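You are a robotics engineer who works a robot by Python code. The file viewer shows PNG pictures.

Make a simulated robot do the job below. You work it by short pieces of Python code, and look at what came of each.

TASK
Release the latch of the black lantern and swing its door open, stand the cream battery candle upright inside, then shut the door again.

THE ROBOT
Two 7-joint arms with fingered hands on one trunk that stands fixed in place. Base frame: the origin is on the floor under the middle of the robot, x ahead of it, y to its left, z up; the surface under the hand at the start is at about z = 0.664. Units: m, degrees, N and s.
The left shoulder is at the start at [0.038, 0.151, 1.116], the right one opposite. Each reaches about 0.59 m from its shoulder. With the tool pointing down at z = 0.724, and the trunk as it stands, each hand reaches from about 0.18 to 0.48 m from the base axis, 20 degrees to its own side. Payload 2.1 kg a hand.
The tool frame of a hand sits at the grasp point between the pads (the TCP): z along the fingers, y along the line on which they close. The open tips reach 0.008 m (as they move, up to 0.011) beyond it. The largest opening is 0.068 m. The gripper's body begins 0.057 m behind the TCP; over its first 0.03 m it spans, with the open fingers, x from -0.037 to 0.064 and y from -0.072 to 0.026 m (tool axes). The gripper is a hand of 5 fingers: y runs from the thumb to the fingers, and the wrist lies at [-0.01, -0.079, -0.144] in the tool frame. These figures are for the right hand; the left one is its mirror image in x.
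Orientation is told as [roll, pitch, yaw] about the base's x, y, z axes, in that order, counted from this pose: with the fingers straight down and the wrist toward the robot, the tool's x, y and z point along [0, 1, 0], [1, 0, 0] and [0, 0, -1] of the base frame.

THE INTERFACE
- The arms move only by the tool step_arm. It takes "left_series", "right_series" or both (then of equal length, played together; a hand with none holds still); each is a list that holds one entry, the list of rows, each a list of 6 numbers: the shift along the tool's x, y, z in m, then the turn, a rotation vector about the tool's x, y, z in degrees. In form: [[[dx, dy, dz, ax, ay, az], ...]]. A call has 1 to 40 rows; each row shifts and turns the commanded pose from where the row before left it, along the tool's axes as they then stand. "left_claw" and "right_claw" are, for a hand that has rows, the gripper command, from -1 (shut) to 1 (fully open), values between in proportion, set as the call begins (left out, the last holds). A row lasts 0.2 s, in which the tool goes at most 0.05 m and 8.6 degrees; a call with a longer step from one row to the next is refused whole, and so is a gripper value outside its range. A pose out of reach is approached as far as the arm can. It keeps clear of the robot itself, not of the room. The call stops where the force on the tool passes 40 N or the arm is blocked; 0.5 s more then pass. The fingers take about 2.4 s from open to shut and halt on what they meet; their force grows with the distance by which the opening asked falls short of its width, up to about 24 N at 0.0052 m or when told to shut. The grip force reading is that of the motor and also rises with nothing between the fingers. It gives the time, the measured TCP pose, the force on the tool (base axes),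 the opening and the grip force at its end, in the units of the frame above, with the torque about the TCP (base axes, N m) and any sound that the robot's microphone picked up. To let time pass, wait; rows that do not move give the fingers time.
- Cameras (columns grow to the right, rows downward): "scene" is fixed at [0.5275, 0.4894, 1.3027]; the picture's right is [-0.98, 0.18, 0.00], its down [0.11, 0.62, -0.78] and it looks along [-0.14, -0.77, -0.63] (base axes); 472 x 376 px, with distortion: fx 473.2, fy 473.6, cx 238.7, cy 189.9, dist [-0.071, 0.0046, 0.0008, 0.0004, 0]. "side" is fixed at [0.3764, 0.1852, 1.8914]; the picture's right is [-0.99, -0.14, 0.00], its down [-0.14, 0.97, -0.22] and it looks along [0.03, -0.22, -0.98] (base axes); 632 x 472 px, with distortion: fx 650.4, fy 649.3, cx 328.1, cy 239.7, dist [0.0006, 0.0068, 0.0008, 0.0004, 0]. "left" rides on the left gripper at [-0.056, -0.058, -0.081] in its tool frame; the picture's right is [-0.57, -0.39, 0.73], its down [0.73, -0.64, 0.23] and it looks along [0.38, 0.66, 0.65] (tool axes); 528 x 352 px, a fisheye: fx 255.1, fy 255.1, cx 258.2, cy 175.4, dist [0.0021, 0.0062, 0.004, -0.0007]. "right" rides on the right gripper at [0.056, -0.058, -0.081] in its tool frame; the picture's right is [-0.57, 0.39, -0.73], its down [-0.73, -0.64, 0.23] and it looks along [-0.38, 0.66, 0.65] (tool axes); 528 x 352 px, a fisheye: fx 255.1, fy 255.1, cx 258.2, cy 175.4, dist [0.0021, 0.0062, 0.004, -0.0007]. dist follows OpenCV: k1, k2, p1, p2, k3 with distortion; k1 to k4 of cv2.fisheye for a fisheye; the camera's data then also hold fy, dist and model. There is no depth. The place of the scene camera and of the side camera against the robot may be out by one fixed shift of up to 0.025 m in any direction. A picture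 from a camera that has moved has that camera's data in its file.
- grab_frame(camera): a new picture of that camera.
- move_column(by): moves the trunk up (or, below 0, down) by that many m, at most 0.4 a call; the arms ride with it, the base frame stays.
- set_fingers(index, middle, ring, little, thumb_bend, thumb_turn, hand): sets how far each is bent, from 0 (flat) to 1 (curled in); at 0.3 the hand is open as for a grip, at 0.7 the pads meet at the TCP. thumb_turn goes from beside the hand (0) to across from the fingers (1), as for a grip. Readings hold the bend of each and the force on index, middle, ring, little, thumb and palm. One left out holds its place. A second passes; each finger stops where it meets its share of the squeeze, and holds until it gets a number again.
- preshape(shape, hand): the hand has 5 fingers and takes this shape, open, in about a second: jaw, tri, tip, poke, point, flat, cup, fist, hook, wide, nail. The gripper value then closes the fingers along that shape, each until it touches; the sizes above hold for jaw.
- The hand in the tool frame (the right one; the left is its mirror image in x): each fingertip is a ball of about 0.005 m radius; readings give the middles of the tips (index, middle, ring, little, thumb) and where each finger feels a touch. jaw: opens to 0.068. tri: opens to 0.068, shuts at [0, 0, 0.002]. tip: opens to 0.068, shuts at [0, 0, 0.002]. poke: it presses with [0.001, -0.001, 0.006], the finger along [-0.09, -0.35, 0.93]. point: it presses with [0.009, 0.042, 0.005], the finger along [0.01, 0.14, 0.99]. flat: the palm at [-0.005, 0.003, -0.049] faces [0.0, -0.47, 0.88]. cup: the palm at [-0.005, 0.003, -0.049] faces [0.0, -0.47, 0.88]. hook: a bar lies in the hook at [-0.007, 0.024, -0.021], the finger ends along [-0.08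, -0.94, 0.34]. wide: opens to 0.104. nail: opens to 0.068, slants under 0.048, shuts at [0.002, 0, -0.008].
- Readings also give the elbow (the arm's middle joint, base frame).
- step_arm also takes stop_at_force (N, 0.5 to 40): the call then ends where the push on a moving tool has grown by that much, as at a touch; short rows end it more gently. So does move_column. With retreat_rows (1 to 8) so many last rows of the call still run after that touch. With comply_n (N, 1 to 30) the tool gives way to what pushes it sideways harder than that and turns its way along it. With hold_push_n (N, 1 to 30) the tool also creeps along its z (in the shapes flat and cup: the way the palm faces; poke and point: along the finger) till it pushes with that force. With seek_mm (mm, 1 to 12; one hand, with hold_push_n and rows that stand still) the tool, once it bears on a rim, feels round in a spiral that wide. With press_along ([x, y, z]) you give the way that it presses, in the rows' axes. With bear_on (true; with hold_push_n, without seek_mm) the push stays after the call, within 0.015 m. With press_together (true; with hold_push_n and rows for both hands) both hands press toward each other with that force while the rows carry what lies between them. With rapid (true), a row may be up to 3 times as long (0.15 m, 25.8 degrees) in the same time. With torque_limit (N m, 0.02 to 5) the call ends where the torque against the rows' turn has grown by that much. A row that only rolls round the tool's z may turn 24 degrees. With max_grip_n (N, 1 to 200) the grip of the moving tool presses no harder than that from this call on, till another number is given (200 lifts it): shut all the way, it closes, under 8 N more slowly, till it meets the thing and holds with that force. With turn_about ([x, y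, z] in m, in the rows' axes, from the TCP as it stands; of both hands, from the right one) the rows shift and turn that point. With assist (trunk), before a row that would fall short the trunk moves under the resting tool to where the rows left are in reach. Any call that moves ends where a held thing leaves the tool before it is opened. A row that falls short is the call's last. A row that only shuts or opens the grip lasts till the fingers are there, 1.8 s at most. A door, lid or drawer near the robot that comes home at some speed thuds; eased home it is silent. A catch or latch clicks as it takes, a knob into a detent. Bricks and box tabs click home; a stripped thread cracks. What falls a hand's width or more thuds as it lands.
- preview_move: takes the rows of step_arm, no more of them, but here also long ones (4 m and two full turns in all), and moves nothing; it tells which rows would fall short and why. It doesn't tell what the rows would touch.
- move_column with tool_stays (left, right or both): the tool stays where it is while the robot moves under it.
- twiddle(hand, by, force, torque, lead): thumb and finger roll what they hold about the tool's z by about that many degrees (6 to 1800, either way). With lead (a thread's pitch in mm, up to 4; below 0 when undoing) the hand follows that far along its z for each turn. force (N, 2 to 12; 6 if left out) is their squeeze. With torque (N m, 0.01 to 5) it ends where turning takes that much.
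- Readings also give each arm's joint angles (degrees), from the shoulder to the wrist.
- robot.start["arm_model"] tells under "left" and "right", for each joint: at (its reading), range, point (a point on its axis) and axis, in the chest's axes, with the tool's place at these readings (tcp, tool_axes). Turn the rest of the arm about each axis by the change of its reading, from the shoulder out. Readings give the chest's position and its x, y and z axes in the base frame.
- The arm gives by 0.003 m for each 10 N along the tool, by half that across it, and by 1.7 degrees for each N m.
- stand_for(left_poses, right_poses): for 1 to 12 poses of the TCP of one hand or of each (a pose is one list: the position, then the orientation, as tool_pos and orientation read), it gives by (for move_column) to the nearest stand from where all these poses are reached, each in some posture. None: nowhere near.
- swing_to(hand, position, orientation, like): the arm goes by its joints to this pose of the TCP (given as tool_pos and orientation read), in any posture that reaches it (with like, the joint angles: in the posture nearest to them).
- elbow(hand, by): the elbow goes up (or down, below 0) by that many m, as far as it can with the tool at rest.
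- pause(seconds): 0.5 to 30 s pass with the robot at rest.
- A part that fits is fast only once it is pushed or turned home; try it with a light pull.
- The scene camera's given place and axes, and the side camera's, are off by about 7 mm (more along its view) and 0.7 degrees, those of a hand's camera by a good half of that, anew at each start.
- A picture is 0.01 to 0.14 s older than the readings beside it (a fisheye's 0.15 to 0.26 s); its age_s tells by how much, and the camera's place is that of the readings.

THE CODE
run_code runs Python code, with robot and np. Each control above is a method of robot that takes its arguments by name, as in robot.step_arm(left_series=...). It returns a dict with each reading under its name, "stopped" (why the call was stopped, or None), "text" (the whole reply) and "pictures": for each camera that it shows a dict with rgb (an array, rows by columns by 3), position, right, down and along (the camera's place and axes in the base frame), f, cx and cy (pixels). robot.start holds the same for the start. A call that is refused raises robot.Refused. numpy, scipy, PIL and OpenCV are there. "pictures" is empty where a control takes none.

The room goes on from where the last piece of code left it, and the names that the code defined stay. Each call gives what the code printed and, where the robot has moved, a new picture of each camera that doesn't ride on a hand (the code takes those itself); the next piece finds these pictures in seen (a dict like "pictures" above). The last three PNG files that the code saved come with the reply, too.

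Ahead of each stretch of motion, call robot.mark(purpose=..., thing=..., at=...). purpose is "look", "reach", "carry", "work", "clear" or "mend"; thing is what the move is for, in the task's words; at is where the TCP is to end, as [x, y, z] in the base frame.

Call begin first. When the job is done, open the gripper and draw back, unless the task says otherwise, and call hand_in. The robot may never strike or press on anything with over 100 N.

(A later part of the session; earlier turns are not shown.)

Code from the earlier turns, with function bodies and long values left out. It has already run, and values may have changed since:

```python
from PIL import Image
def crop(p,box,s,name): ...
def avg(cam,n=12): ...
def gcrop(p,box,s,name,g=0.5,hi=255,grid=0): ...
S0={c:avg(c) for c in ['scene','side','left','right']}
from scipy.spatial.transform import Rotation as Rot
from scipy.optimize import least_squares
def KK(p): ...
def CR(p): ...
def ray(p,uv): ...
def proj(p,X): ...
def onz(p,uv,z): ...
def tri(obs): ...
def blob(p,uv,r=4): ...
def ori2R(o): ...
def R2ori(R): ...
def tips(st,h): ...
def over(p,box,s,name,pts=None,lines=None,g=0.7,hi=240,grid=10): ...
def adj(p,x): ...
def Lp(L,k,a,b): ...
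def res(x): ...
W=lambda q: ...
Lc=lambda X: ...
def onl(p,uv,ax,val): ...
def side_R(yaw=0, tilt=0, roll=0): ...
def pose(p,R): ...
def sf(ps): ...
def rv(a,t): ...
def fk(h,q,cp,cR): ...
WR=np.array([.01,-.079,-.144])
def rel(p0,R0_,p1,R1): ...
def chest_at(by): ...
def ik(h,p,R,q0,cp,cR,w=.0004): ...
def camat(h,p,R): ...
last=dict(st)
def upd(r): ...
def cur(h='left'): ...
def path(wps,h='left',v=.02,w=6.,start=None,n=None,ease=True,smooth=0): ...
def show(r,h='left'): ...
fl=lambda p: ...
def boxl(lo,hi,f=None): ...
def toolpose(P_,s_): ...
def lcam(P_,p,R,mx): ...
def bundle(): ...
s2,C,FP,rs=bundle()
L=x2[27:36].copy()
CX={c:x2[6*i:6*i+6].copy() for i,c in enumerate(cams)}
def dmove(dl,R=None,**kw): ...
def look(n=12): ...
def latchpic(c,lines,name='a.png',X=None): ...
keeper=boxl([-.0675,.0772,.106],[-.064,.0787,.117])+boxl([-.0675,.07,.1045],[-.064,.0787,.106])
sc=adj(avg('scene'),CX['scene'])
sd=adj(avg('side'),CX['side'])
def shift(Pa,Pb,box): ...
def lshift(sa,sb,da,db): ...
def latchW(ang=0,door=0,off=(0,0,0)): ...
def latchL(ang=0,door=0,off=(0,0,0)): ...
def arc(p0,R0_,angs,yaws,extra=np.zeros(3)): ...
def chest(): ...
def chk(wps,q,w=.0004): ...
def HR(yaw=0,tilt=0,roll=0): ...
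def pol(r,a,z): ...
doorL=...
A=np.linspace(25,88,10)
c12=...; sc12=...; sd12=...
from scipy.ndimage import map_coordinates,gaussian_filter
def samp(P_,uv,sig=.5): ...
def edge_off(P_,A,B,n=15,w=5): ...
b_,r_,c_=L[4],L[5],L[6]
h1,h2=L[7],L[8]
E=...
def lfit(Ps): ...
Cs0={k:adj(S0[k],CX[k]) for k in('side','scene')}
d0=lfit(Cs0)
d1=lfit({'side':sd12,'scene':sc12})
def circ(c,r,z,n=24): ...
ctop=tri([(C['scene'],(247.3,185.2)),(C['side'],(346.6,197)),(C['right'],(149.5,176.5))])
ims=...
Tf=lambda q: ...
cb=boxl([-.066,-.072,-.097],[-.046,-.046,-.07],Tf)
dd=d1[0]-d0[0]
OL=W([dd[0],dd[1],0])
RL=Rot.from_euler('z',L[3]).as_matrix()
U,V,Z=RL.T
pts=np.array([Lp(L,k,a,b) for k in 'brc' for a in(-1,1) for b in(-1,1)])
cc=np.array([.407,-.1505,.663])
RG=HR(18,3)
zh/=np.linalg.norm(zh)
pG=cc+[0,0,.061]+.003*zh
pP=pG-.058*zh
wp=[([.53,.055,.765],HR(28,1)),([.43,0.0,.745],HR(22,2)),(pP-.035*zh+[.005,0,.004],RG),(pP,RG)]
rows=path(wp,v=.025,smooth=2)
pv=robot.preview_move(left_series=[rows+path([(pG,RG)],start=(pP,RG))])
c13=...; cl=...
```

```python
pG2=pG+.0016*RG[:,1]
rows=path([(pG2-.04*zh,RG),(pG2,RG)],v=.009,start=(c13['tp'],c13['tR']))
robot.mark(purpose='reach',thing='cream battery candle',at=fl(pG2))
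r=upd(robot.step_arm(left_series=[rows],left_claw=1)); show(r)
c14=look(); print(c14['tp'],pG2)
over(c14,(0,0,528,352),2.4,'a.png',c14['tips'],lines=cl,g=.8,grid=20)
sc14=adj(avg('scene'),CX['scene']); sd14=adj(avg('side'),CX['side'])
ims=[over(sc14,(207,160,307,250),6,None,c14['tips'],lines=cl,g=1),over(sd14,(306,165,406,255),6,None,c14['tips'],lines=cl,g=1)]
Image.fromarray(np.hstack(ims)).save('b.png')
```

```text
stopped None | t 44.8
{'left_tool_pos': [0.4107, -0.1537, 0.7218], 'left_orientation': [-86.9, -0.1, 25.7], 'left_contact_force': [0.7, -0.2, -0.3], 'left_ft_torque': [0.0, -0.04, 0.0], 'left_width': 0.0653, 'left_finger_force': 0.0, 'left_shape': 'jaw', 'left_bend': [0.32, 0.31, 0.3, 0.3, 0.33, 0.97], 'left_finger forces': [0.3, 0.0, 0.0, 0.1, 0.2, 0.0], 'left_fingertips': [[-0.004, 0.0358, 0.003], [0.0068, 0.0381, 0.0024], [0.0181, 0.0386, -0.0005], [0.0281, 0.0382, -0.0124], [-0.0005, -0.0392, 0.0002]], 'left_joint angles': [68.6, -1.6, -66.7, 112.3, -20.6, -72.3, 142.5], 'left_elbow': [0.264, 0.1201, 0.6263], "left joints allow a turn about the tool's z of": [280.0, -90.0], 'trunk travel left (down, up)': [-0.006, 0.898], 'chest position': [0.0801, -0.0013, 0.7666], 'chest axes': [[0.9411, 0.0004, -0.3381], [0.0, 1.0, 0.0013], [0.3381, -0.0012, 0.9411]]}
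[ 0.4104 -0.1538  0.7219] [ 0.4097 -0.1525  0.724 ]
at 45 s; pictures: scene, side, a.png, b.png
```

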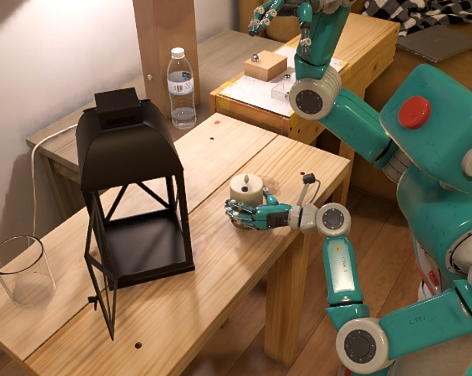

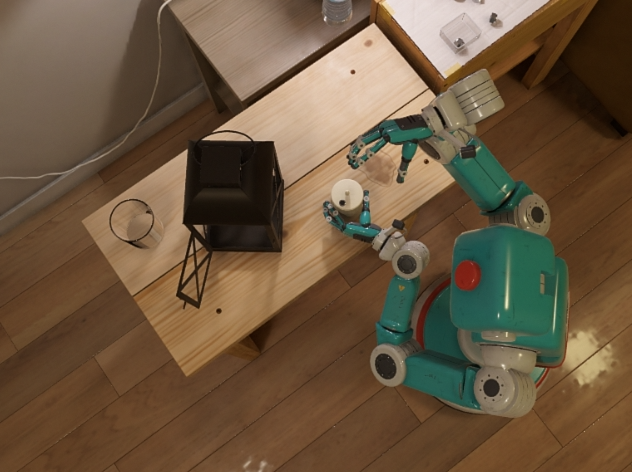

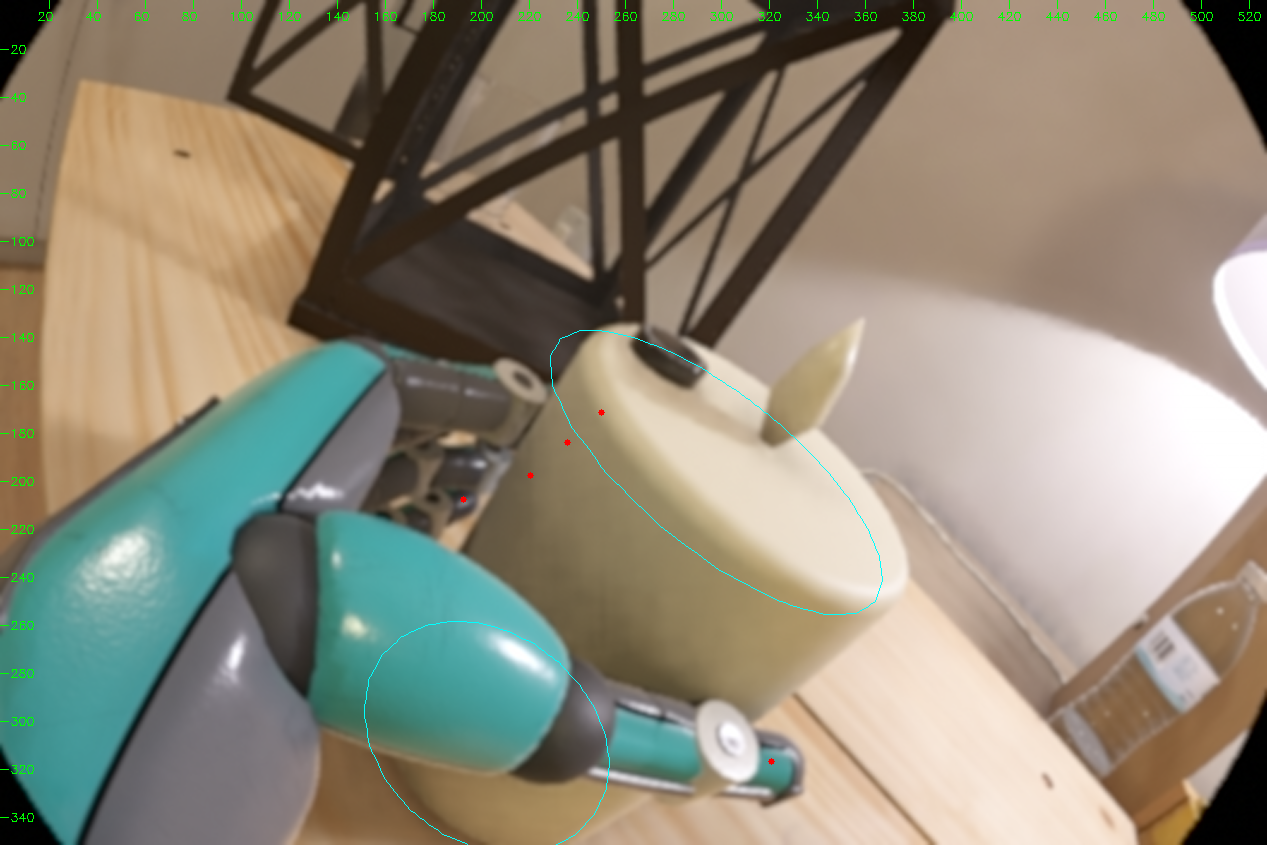

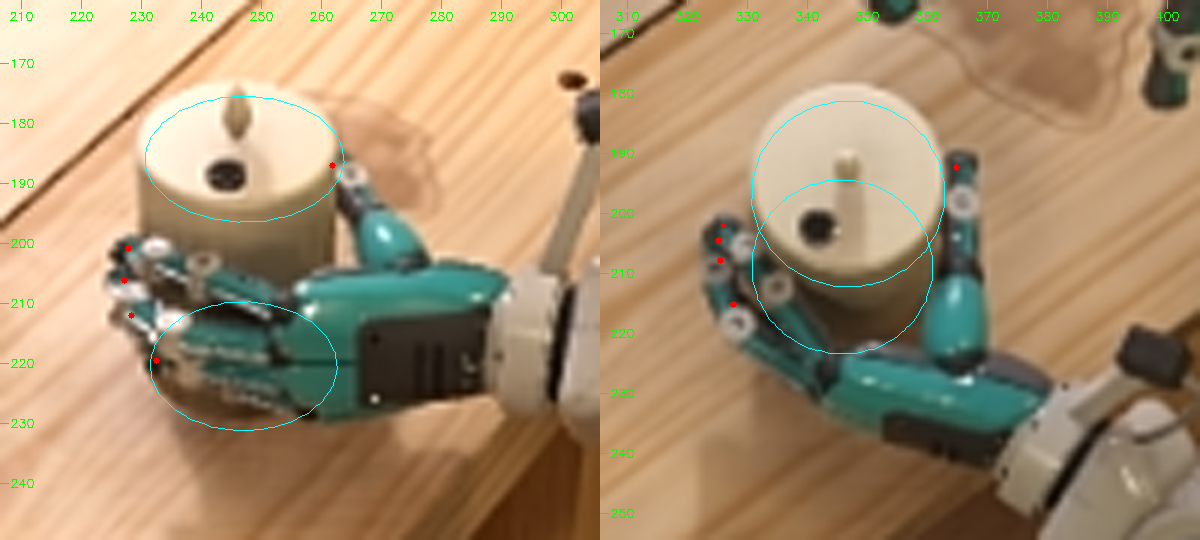

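```python
ims=[gcrop(S0['side'],(322,172,372,232),12,None,.6,200,10),gcrop(sd14,(322,172,372,232),12,None,.6,130,10)]
Image.fromarray(np.hstack(ims)).save('a.png')
def sil(P_,c,ax,r,z0,z1):
    c=np.array(c); ax=np.array(ax)/np.linalg.norm(ax); d=np.array(P_['position'])-c; d-=ax*(d@ax); D=np.linalg.norm(d); d/=D; e=np.cross(ax,d); a=np.arccos(r/D)
    return [(c+r*(np.cos(a)*d+s*np.sin(a)*e)+ax*z0,c+r*(np.cos(a)*d+s*np.sin(a)*e)+ax*z1) for s in(1,-1)]
for cam,zz in [(c13,[(.005,.035),(.045,.075)]),(c14,[(.025,.075),(.045,.075)])]:
    for i in (0,1):
        for z0,z1 in zz:
            A,B=sil(cam,cc+(.003*zh if cam is c14 else 0),Z,.0295,z0,z1)[i]; X,uv,nn=edge_off(cam,A,B,8,9); print(i,z0,z1,uv[0].round(),((uv-proj(cam,X))@nn).round(1))
a=gcrop(c14,(140,120,400,352),4.5,'b.png',.7,220,10)
```

```text
0 0.005 0.035 [307. 322.] [-3.7 -3.9 -7.7 -2.8 -1.2 -4.8 -4.8 -3.5]
0 0.045 0.075 [351. 292.] [-3.3 -3.4 -5.  -3.3 -3.2 -3.2 -3.2 -3.3]
1 0.005 0.035 [250. 258.] [-5.4 -9.  -4.7 -4.8 -5.  -5.  -4.9 -5.1]
1 0.045 0.075 [284. 221.] [-5.1 -5.2 -5.2 -9.  -6.1 -7.  -7.  -7.1]
0 0.025 0.075 [264. 326.] [-5.6  1.8  6.1  7.2  9.   3.4  3.5  3.8]
0 0.045 0.075 [290. 305.] [-8.  -3.1  9.   3.3  2.2  3.6  3.5  3.8]
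1 0.025 0.075 [184. 254.] [ 8.7  3.1 -7.3  2.3  2.5  2.5  2.3  0.8]
1 0.045 0.075 [194. 223.] [ 2.3 -1.   2.5  2.1  2.9  2.   2.5  0.8]
at 45 s; pictures: a.png, b.png
```

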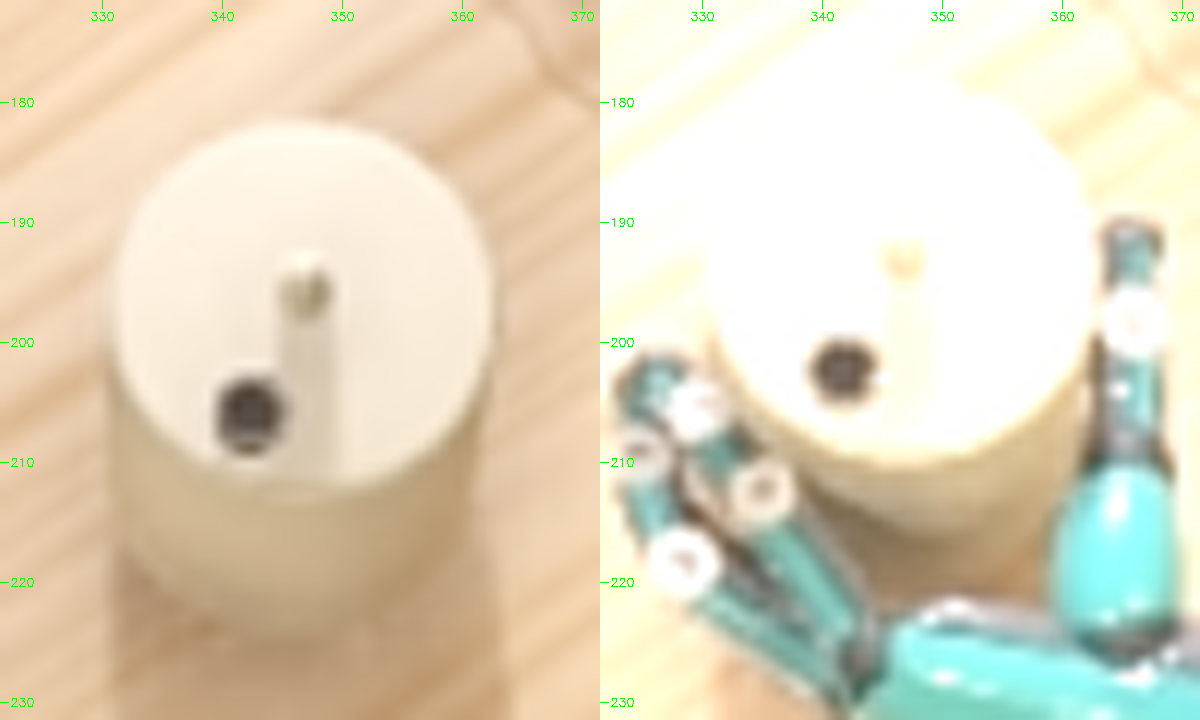

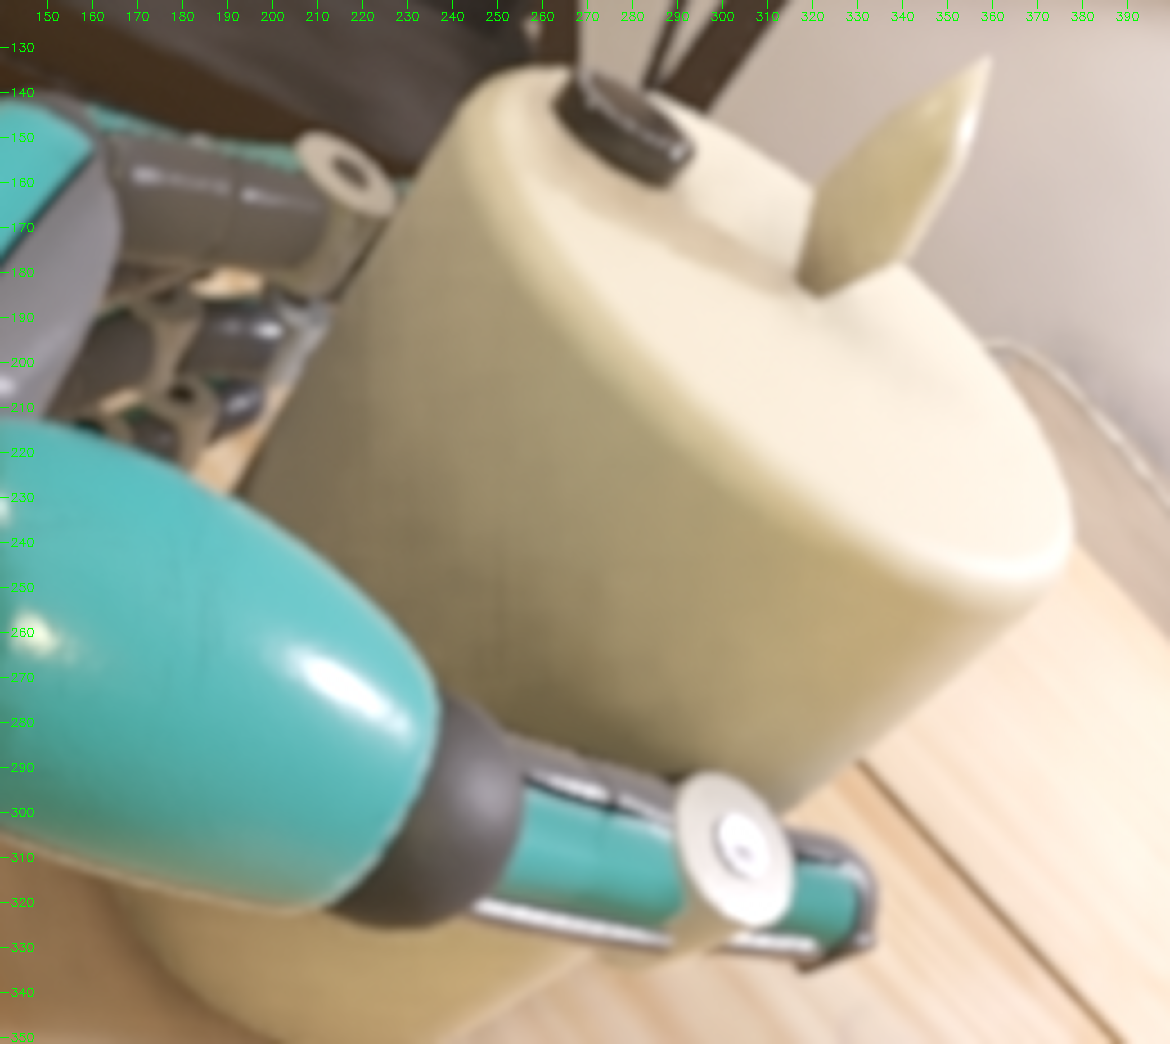

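```python
r=upd(robot.step_arm(left_series=[[[0]*6]*3],left_claw=-1,max_grip_n=8)); show(r)
c15=look(); print(c15['tp'])
cc1=cc+[.001,-.0046,0]; cl=circ(cc1,.0295,.747)+circ(cc1,.0295,.663)
over(c15,(0,0,528,352),2.4,'a.png',c15['tips'],lines=cl,g=.8,grid=20)
sc15=adj(avg('scene'),CX['scene']); sd15=adj(avg('side'),CX['side'])
ims=[over(sc15,(207,160,307,250),6,None,c15['tips'],lines=cl,g=1),over(sd15,(306,165,406,255),6,None,c15['tips'],lines=cl,g=1)]
Image.fromarray(np.hstack(ims)).save('b.png')
```

```text
stopped None | t 46.7
{'left_tool_pos': [0.4108, -0.1538, 0.722], 'left_orientation': [-86.9, -0.3, 25.7], 'left_contact_force': [-1.3, -0.3, 1.6], 'left_mean force': [-0.18, -0.02, 0.45], 'left_ft_torque': [0.02, -0.1, 0.04], 'left_width': 0.0606, 'left_finger_force': 7.8, 'left_shape': 'jaw', 'left_bend': [0.34, 0.38, 0.38, 0.42, 0.34, 0.98], 'left_finger forces': [3.4, 2.2, 1.5, 0.1, 6.9, 0.1], 'left_fingertips': [[-0.0043, 0.0337, 0.003], [0.0068, 0.0322, 0.0028], [0.0177, 0.0318, 0.0], [0.0277, 0.0301, -0.009], [-0.0001, -0.0328, 0.0025]], 'left_touch': [[-0.0051, 0.0264, -0.0094], [0.007, 0.0294, 0.0029], [0.0179, 0.0288, 0.0002], None, [-0.0005, -0.0302, -0.0032]], 'left_joint angles': [68.6, -1.6, -66.7, 112.2, -20.7, -72.2, 142.5], 'left_elbow': [0.264, 0.1201, 0.6263], "left joints allow a turn about the tool's z of": [280.0, -90.0], 'trunk travel left (down, up)': [-0.006, 0.898], 'chest position': [0.08, -0.0013, 0.7667], 'chest axes': [[0.9412, 0.0004, -0.338], [0.0, 1.0, 0.0013], [0.338, -0.0012, 0.9412]]}
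[ 0.4104 -0.1538  0.7221]
at 47 s; pictures: scene, side, a.png, b.png
```

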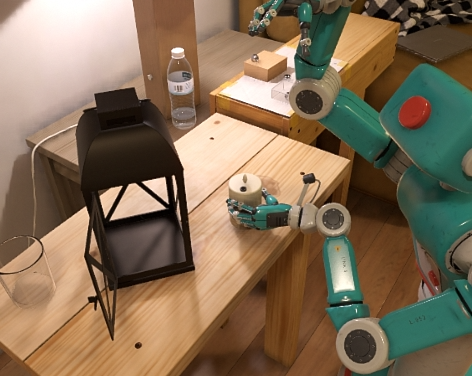

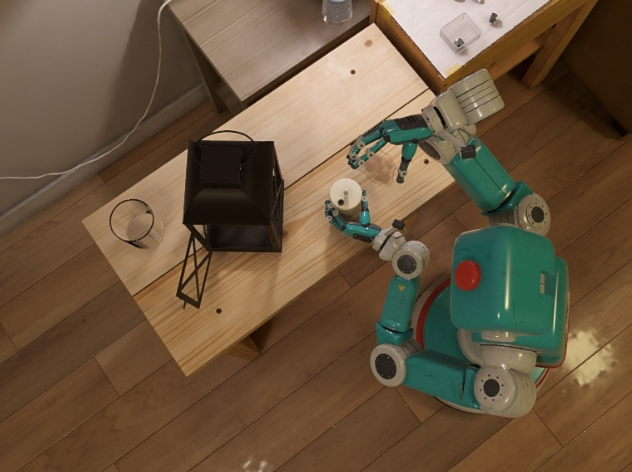

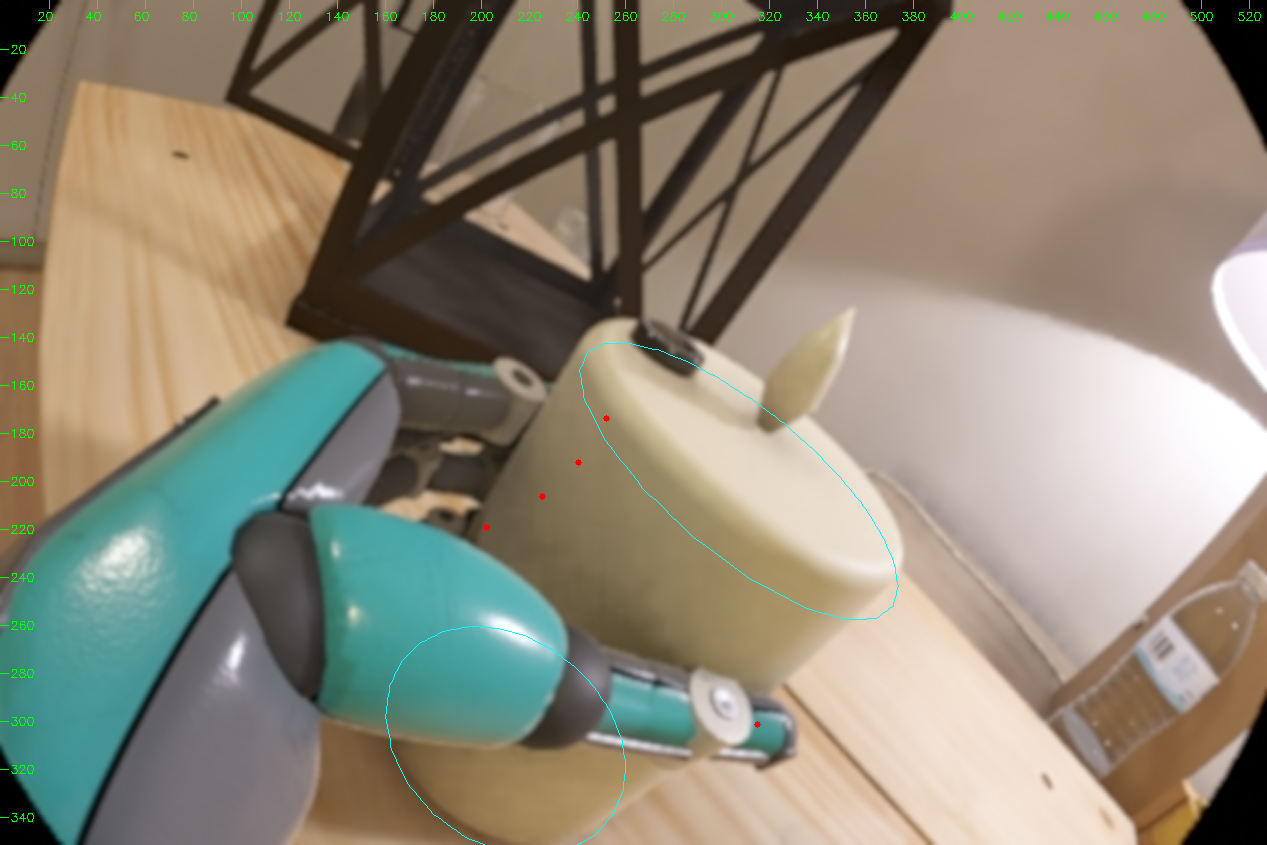

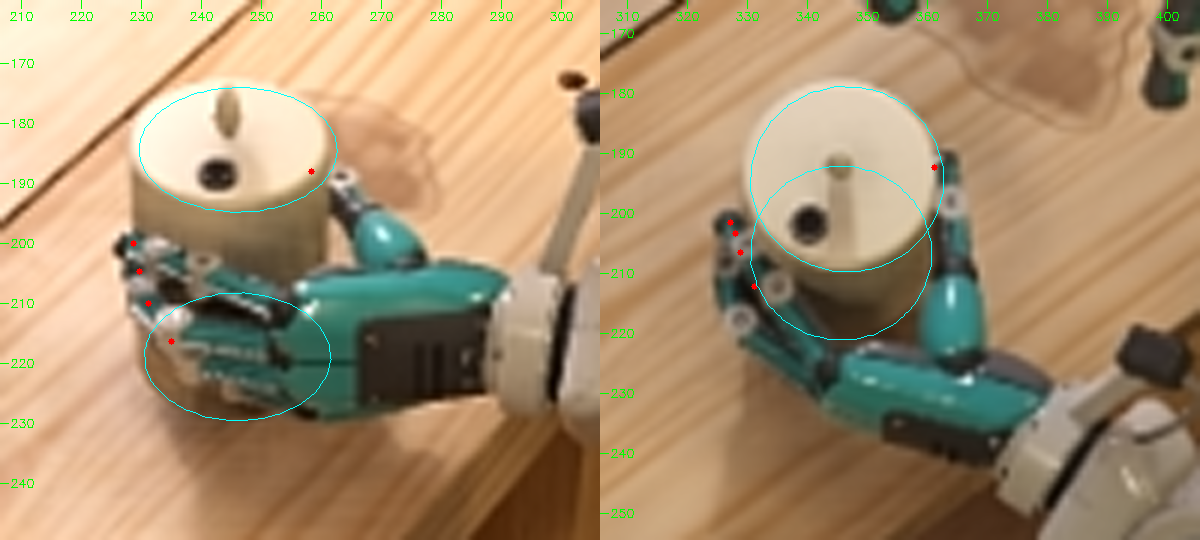

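```python
zG=c15['tp'][2]; q0=Lc(c15['tp']); print(q0)
robot.mark(purpose='carry',thing='cream battery candle',at=fl(W([0,.017,.068])))
rows=path([(W(q0+[0,0.002,.018]),RG),(W(q0+[0,.018,.042]),RG)],v=.009,start=(c15['tp'],c15['tR']),smooth=1)
r=upd(robot.step_arm(left_series=[rows])); show(r)
c16=look(); print(Lc(c16['tp']))
print('slip px',shift(c15,c16,(255,125,305,165)))
over(c16,(0,0,528,352),2.4,'a.png',c16['tips'],g=.8,grid=20)
RI=HR(7,3)
wp=[(W([-.175,.075,.101]),HR(16,3)),(W([-.125,.128,.101]),HR(12,3)),(W([-.05,.137,.101]),HR(8,3)),(W([-.012,.13,.101]),RI),(W([-.002,.115,.101]),RI)]
rows=path(wp,v=.018,smooth=1,start=(c16['tp'],c16['tR']))
wq=[(W([-.001,.017,.098]),RI),(W([-.001,.017,.066]),RI)]
print(len(rows),robot.preview_move(left_series=[rows+path(wq,v=.012,start=wp[-1])])['text']); chk(wp+wq,last['left_joint angles'])
```

```text
[-0.1931 -0.0174  0.0591]
stopped None | t 48.5
{'left_tool_pos': [0.4087, -0.1361, 0.7647], 'left_orientation': [-87.1, 0.2, 25.8], 'left_contact_force': [0.0, -0.2, -1.8], 'left_ft_torque': [0.0, 0.0, 0.0], 'left_width': 0.0613, 'left_finger_force': 7.8, 'left_shape': 'jaw', 'left_bend': [0.35, 0.38, 0.38, 0.42, 0.33, 0.97], 'left_finger forces': [3.1, 2.7, 1.3, 0.1, 7.4, 0.1], 'left_fingertips': [[-0.0043, 0.0337, 0.003], [0.0077, 0.0317, 0.0031], [0.0177, 0.0318, 0.0], [0.0277, 0.0301, -0.009], [-0.0007, -0.0343, 0.0025]], 'left_touch': [[-0.0053, 0.0281, -0.0079], [0.008, 0.0285, 0.0037], [0.0177, 0.0291, 0.0], None, [-0.0007, -0.0299, -0.0026]], 'left_joint angles': [76.9, 0.4, -63.0, 118.5, -11.0, -79.7, 141.0], 'left_elbow': [0.2858, 0.1283, 0.6531], "left joints allow a turn about the tool's z of": [270.0, -80.0], 'trunk travel left (down, up)': [-0.006, 0.898], 'chest position': [0.0804, -0.0013, 0.7663], 'chest axes':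 [[0.9409, 0.0004, -0.3387], [0.0, 1.0, 0.0013], [0.3387, -0.0012, 0.9409]]}
[-0.192   0.0009  0.1006]
slip px (array([1.16, 3.11], dtype=float32), 0.725)
17 every row is in reach
left fingertips at the last pose, as now bent (base frame): [[0.629, -0.089, 0.735], [0.627, -0.089, 0.723], [0.626, -0.086, 0.713], [0.622, -0.077, 0.703], [0.563, -0.106, 0.732]]
[-0.175  0.075  0.101] [ 73.  21. -54. 132.   2. -72. 139.] 0.0 elb [0.2755 0.2085 0.6481] d 0.219
[-0.125  0.128  0.101] [ 74.  38. -48. 124.  19. -48. 135.] 0.0 elb [0.2554 0.2706 0.6689] d 0.243
[-0.05   0.137  0.101] [ 88.  38. -59.  95.  42. -24. 119.] 0.0 elb [0.273  0.2682 0.7052] d 0.321
[-0.012  0.13   0.101] [102.  33. -76.  77.  62. -10. 107.] 0.0 elb [0.2906 0.2504 0.7396] d 0.361
[-0.002  0.115  0.101] [105.  29. -82.  70.  67.  -7. 105.] 0.0 elb [0.2992 0.2333 0.7487] d 0.374
[-0.001  0.017  0.098] [104.   3. -76.  46.  58.  -8. 107.] 0.0 elb [0.3149 0.1387 0.7451] d 0.407
[-0.001  0.017  0.066] [ 99.   3. -75.  44.  54.  -5. 106.] 0.0 elb [0.3125 0.1359 0.7262] d 0.408
at 48 s; pictures: scene, side, a.png
```

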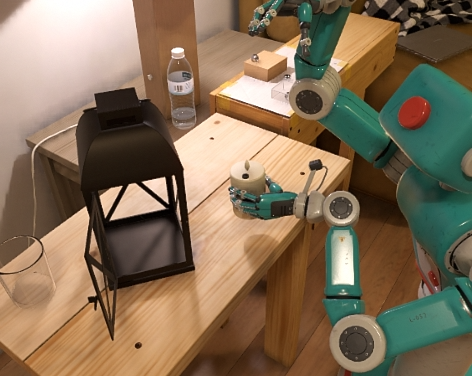

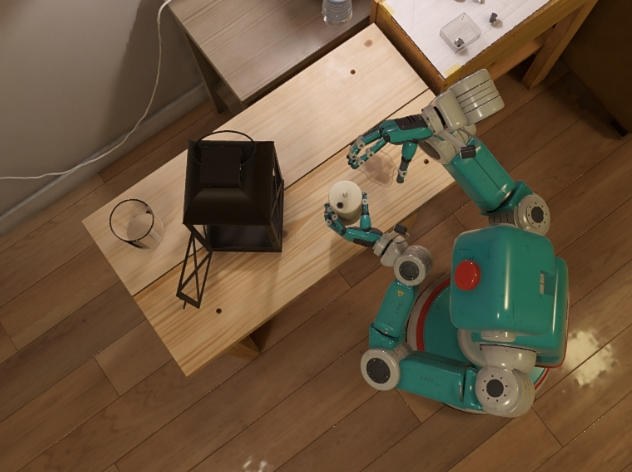

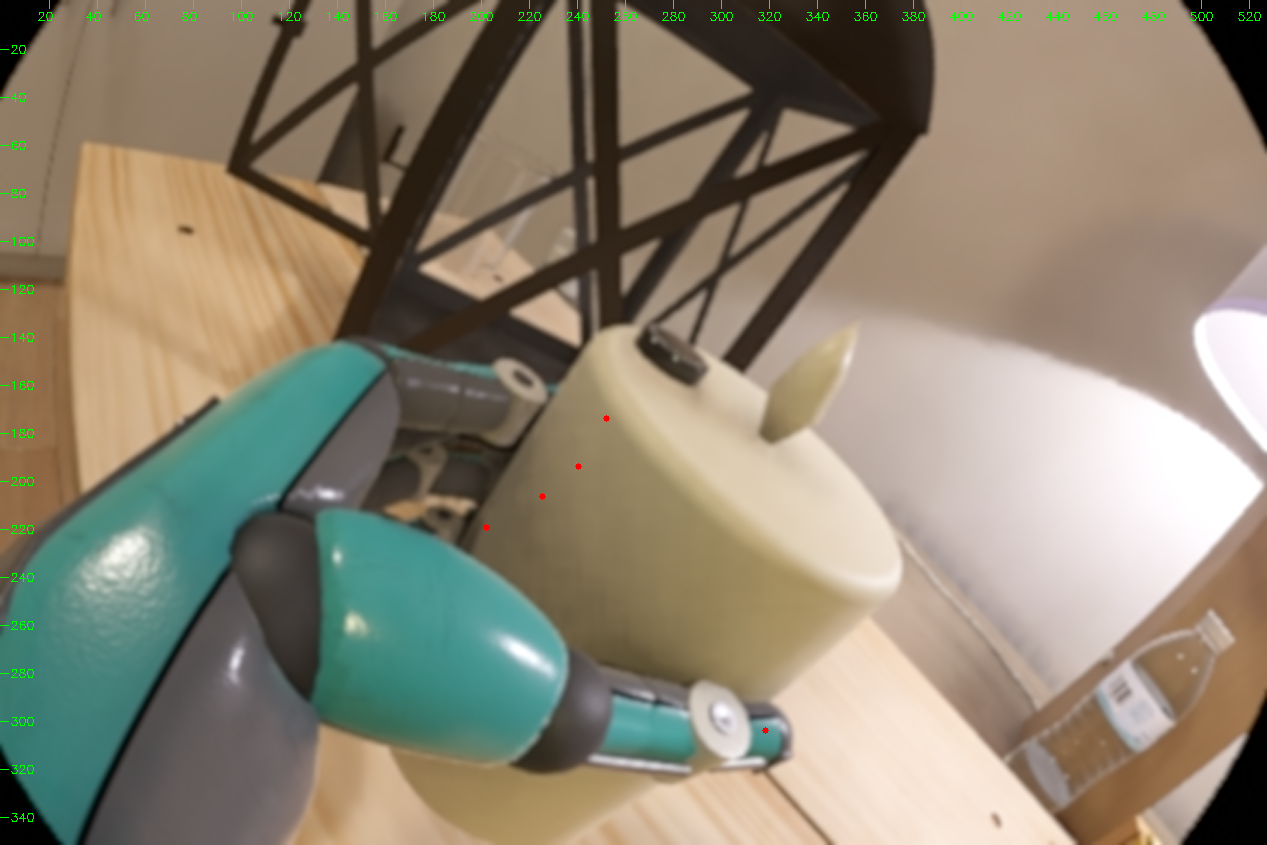

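```python
r=upd(robot.step_arm(left_series=[rows])); show(r)
c17=look(); print(Lc(c17['tp']))
frame=[(W([-.0575,.07,.023]),W([-.0575,.07,.203])),(W([.0575,.07,.023]),W([.0575,.07,.203])),(W([-.0575,.07,.023]),W([.0575,.07,.023]))]
over(c17,(0,0,528,352),2.4,'a.png',pts,lines=frame+keeper,g=.6,grid=20)
def fixedpics(c,name='b.png',lines=None):
    a=adj(avg('scene'),CX['scene']); b=adj(avg('side'),CX['side'])
    ims=[over(a,(70,160,250,340),3.7,None,c['tips'],lines=lines,g=.7),over(b,(165,200,315,350),3.7*1.2,None,c['tips'],lines=lines,g=.7)]
    h=min(i.shape[0] for i in ims); Image.fromarray(np.hstack([i[:h] for i in ims])).save(name); return a,b
sc17,sd17=fixedpics(c17,lines=frame)
```

```text
stopped None | t 52.4
{'left_tool_pos': [0.5838, 0.0027, 0.7653], 'left_orientation': [-87.1, 0.3, 14.3], 'left_contact_force': [0.1, -0.2, -1.2], 'left_ft_torque': [0.02, 0.04, 0.02], 'left_width': 0.062, 'left_finger_force': 8.2, 'left_shape': 'jaw', 'left_bend': [0.34, 0.38, 0.38, 0.43, 0.32, 0.98], 'left_finger forces': [3.3, 2.6, 1.6, 0.2, 7.7, 0.0], 'left_fingertips': [[-0.0029, 0.0342, 0.0025], [0.0071, 0.0323, 0.0027], [0.019, 0.0317, -0.0002], [0.0277, 0.0301, -0.009], [-0.0002, -0.0345, 0.0027]], 'left_touch': [[-0.0044, 0.0269, -0.0077], [0.0069, 0.0291, 0.0039], [0.0196, 0.0292, 0.0002], None, [-0.0012, -0.0272, -0.0113]], 'left_joint angles': [102.5, 28.4, -75.6, 69.9, 73.0, -10.4, 95.5], 'left_elbow': [0.2934, 0.2321, 0.7428], "left joints allow a turn about the tool's z of": [50.0, -60.0], 'trunk travel left (down, up)': [-0.006, 0.898], 'chest position': [0.0799, -0.0003, 0.7662], 'chest axes': [[0.9408, 0.0001, -0.3391], [0.0, 1.0, 0.0004], [0.3391, -0.0003, 0.9408]]}
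[-0.0008  0.1148  0.1019]
at 52 s; pictures: scene, side, a.png, b.png
```

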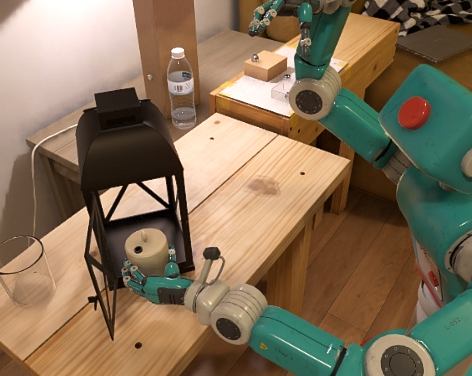

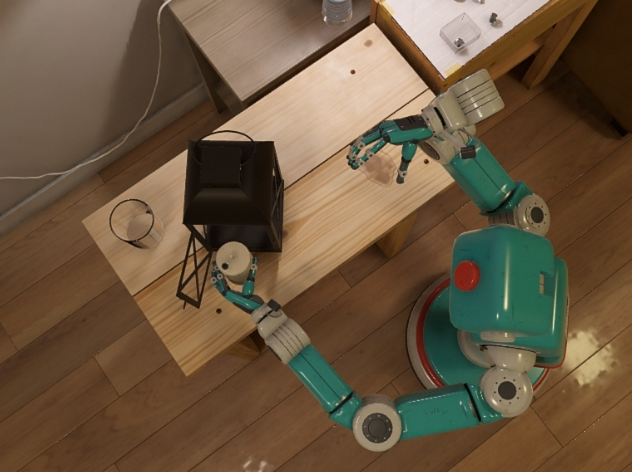

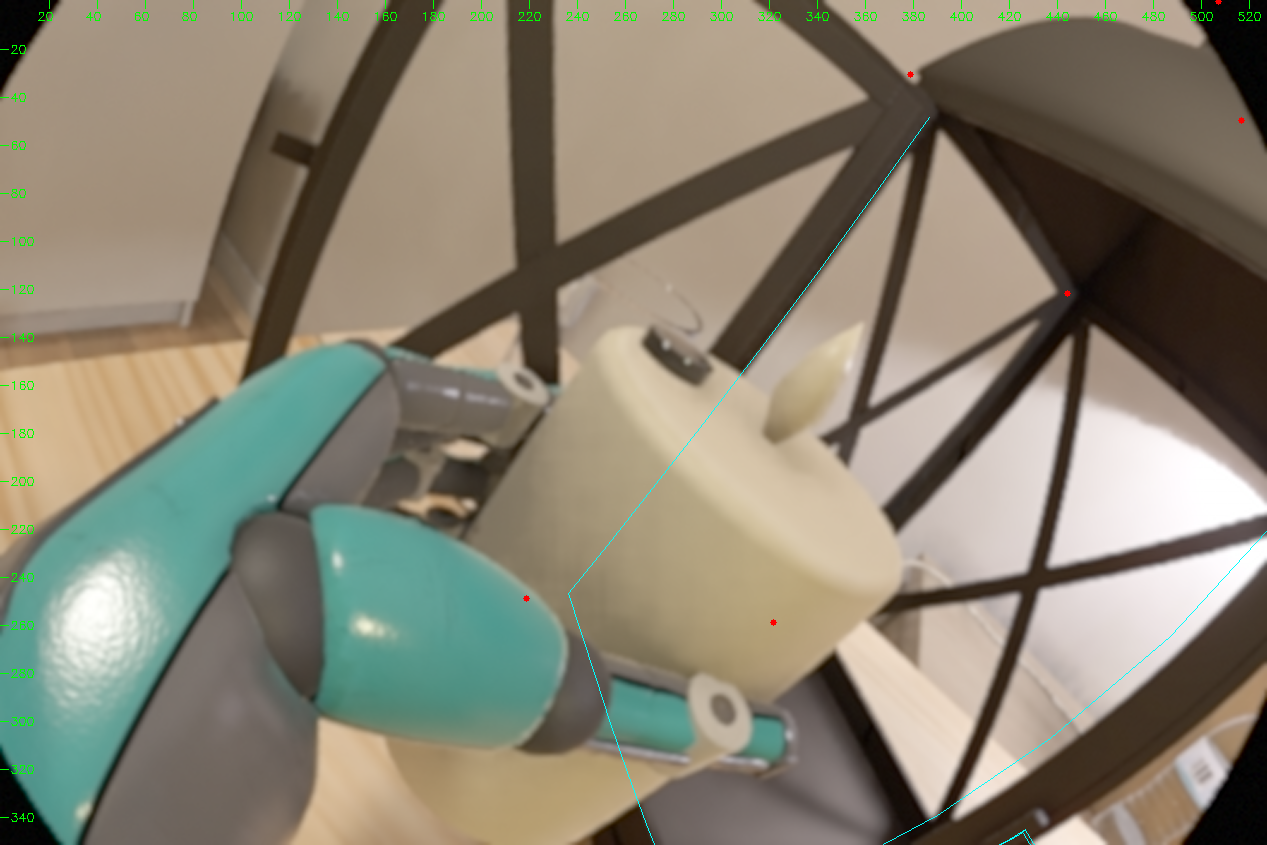

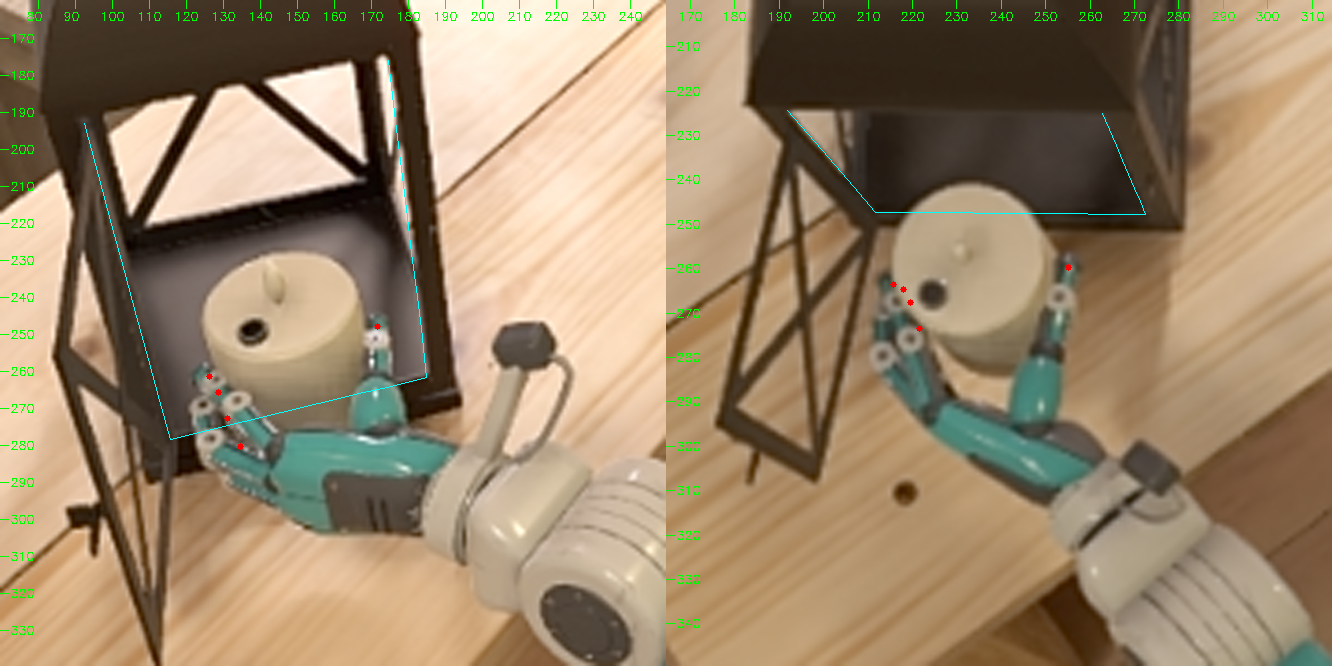

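```python
wq=[(W([-.001,.045,.099]),RI),(W([-.001,.022,.094]),RI),(W([-.001,.017,.087]),RI),(W([-.001,.016,.078]),RI)]
rows=path(wq,v=.009,start=(c17['tp'],c17['tR']),smooth=1); pv=robot.preview_move(left_series=[rows]); print(len(rows),pv['text'][:300])
if 'every row' in pv['text']:
    robot.mark(purpose='carry',thing='cream battery candle',at=fl(W([-.001,.016,.068])))
    r=upd(robot.step_arm(left_series=[rows],stop_at_force=3)); show(r)
    c18=look(); print(Lc(c18['tp']))
    cb_=c18['tp']+.002*c18['tR'][:,2]-.001*c18['tR'][:,1]; cl=circ(cb_,.0295,cb_[2]+.025)+circ(cb_,.0295,cb_[2]-.059)
    over(c18,(0,0,528,352),2.4,'a.png',pts,lines=cl,g=.6,grid=20)
    sc18,sd18=fixedpics(c18,lines=cl); lshift(sc12,sc18,sd12,sd18)
```

```text
14 every row is in reach
left fingertips at the last pose, as now bent (base frame): [[0.629, -0.09, 0.745], [0.627, -0.09, 0.735], [0.626, -0.087, 0.723], [0.622, -0.078, 0.714], [0.562, -0.107, 0.741]]
stopped None | t 57.3
{'left_tool_pos': [0.5983, -0.0962, 0.742], 'left_orientation': [-87.0, -0.1, 14.6], 'left_contact_force': [-0.5, -0.5, -2.0], 'left_ft_torque': [-0.03, -0.01, -0.01], 'left_width': 0.0622, 'left_finger_force': 7.9, 'left_shape': 'jaw', 'left_bend': [0.34, 0.38, 0.38, 0.42, 0.32, 0.98], 'left_finger forces': [3.1, 2.4, 1.3, 0.0, 6.9, 0.0], 'left_fingertips': [[-0.0029, 0.0342, 0.0025], [0.007, 0.032, 0.0032], [0.0184, 0.0318, 0.0008], [0.0277, 0.0301, -0.009], [-0.0003, -0.0336, 0.0017]], 'left_touch': [[-0.0036, 0.027, -0.0086], [0.0082, 0.0292, 0.0034], [0.0177, 0.0285, 0.0001], None, [-0.0011, -0.027, -0.0111]], 'left_joint angles': [98.9, 2.3, -69.5, 45.5, 57.3, -8.6, 98.9], 'left_elbow': [0.3102, 0.1372, 0.7297], "left joints allow a turn about the tool's z of": [20.0, -40.0], 'trunk travel left (down, up)': [-0.006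, 0.898], 'chest position': [0.08, -0.0008, 0.7662], 'chest axes': [[0.9407, 0.0004, -0.3392], [0.0, 1.0, 0.0011], [0.3392, -0.001, 0.9407]]}
[0.001  0.0146 0.0783]
scene cap (array([ 0., -0.], dtype=float32), 1.0)
scene baseHinge (array([ 0.16, -0.07], dtype=float32), 0.827)
scene roofLatch (array([-0.,  0.], dtype=float32), 1.0)
side roof far hinge (array([ 0.  , -0.01], dtype=float32), 1.0)
side roof far latch (array([-0.01,  0.  ], dtype=float32), 1.0)
side base hinge (array([ 0.19, -0.04], dtype=float32), 0.991)
side roof hinge (array([-0.02,  0.03], dtype=float32), 1.0)
at 57 s; pictures: scene, side, a.png, b.png
```

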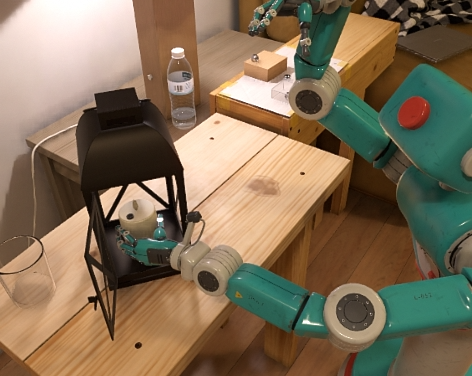

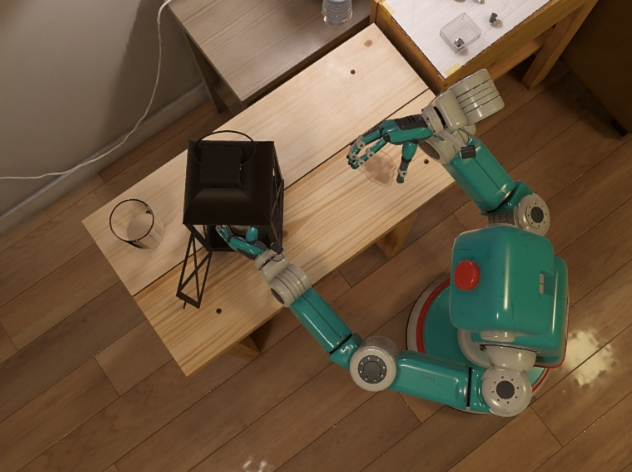

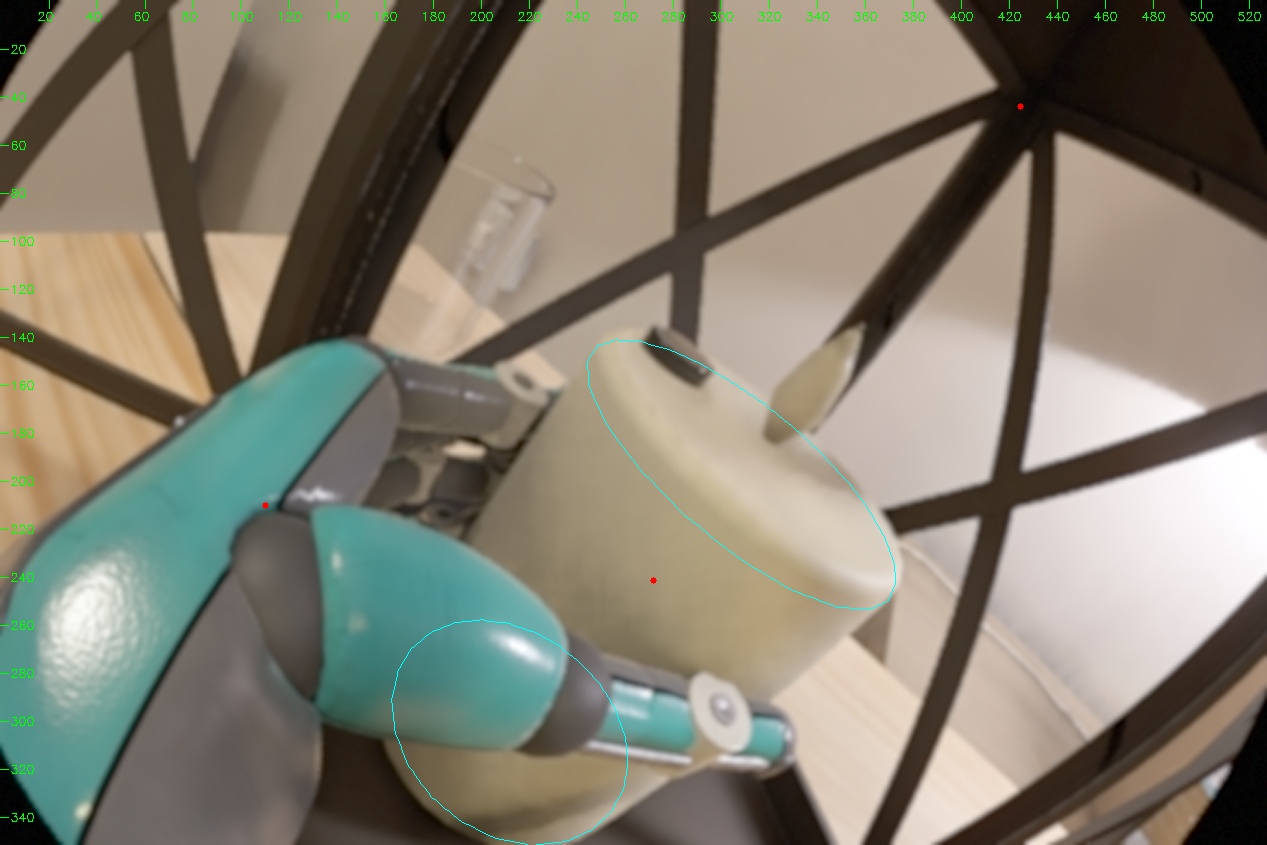

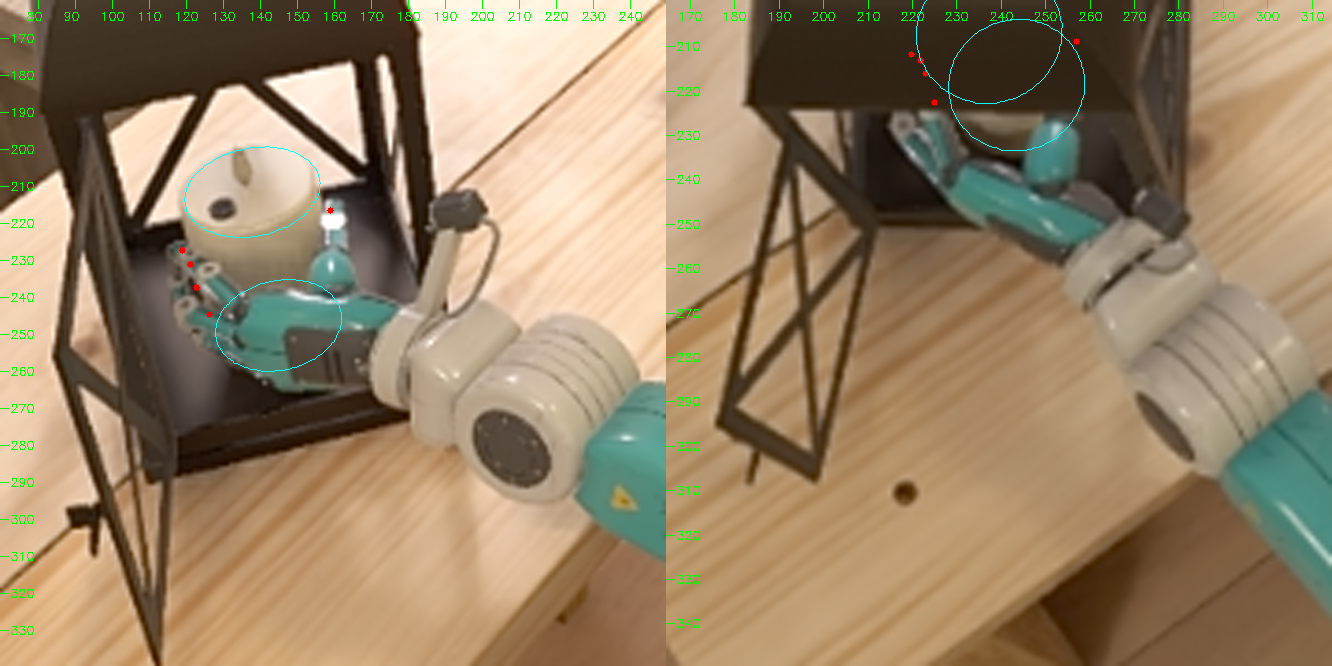

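```python
rows=dmove([0,0,-.016],v=.002,ease=False)
r=upd(robot.step_arm(left_series=[rows],stop_at_force=2)); show(r)
c19=look(); print(Lc(c19['tp']))
cb_=c19['tp']+.002*c19['tR'][:,2]-.001*c19['tR'][:,1]; cl=circ(cb_,.0295,cb_[2]+.025)+circ(cb_,.0295,cb_[2]-.059)
over(c19,(0,0,528,352),2.4,'a.png',pts,lines=cl,g=.6,grid=20)
sc19,sd19=fixedpics(c19,lines=cl); lshift(sc12,sc19,sd12,sd19)
```

```text
stopped stopped in row 5 (left hand): the force on the tool changed by as much as was asked; the commanded pose now lies on the row's line, as far along as the tool got | t 58.8
{'left_tool_pos': [0.5986, -0.0962, 0.7345], 'left_orientation': [-87.0, -0.1, 14.6], 'left_contact_force': [0.1, -0.4, -0.7], 'left_ft_torque': [0.0, -0.01, -0.03], 'left_width': 0.0595, 'left_finger_force': 7.9, 'left_shape': 'jaw', 'left_bend': [0.34, 0.38, 0.39, 0.43, 0.35, 0.98], 'left_finger forces': [2.5, 2.0, 1.2, 0.0, 5.6, 0.1], 'left_fingertips': [[-0.0029, 0.0342, 0.0025], [0.0065, 0.0316, 0.0034], [0.0183, 0.0327, -0.0005], [0.0277, 0.0301, -0.009], [-0.0003, -0.0336, 0.0017]], 'left_touch': [[-0.004, 0.0278, -0.0091], [0.0072, 0.0281, 0.0025], [0.017, 0.0277, 0.0], None, [0.0003, -0.0295, -0.0017]], 'left_joint angles': [98.1, 2.2, -69.4, 45.3, 57.2, -7.9, 98.3], 'left_elbow': [0.31, 0.1397, 0.725], "left joints allow a turn about the tool's z of": [20.0, -40.0], 'trunk travel left (down, up)': [-0.006, 0.898], 'chest position': [0.0798, -0.0008, 0.7662], 'chest axes': [[0.9408, 0.0003, -0.339], [0.0, 1.0, 0.001], [0.339, -0.001, 0.9408]], 'stopped in row 5 (left hand)': "the force on the tool changed by as much as was asked; the commanded pose now lies on the row's line, as far along as the tool got"}
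[0.0011 0.0152 0.0721]
scene cap (array([-0.04, -0.  ], dtype=float32), 1.0)
scene baseHinge (array([ 0.15, -0.06], dtype=float32), 0.83)
scene roofLatch (array([-0.07, -0.05], dtype=float32), 1.0)
side roof far hinge (array([-0.02, -0.02], dtype=float32), 1.0)
side roof far latch (array([-0.06, -0.11], dtype=float32), 0.998)
side base hinge (array([ 0.24, -0.07], dtype=float32), 0.99)
side roof hinge (array([-0.06, -0.1 ], dtype=float32), 0.999)
at 59 s; pictures: scene, side, a.png, b.png
```

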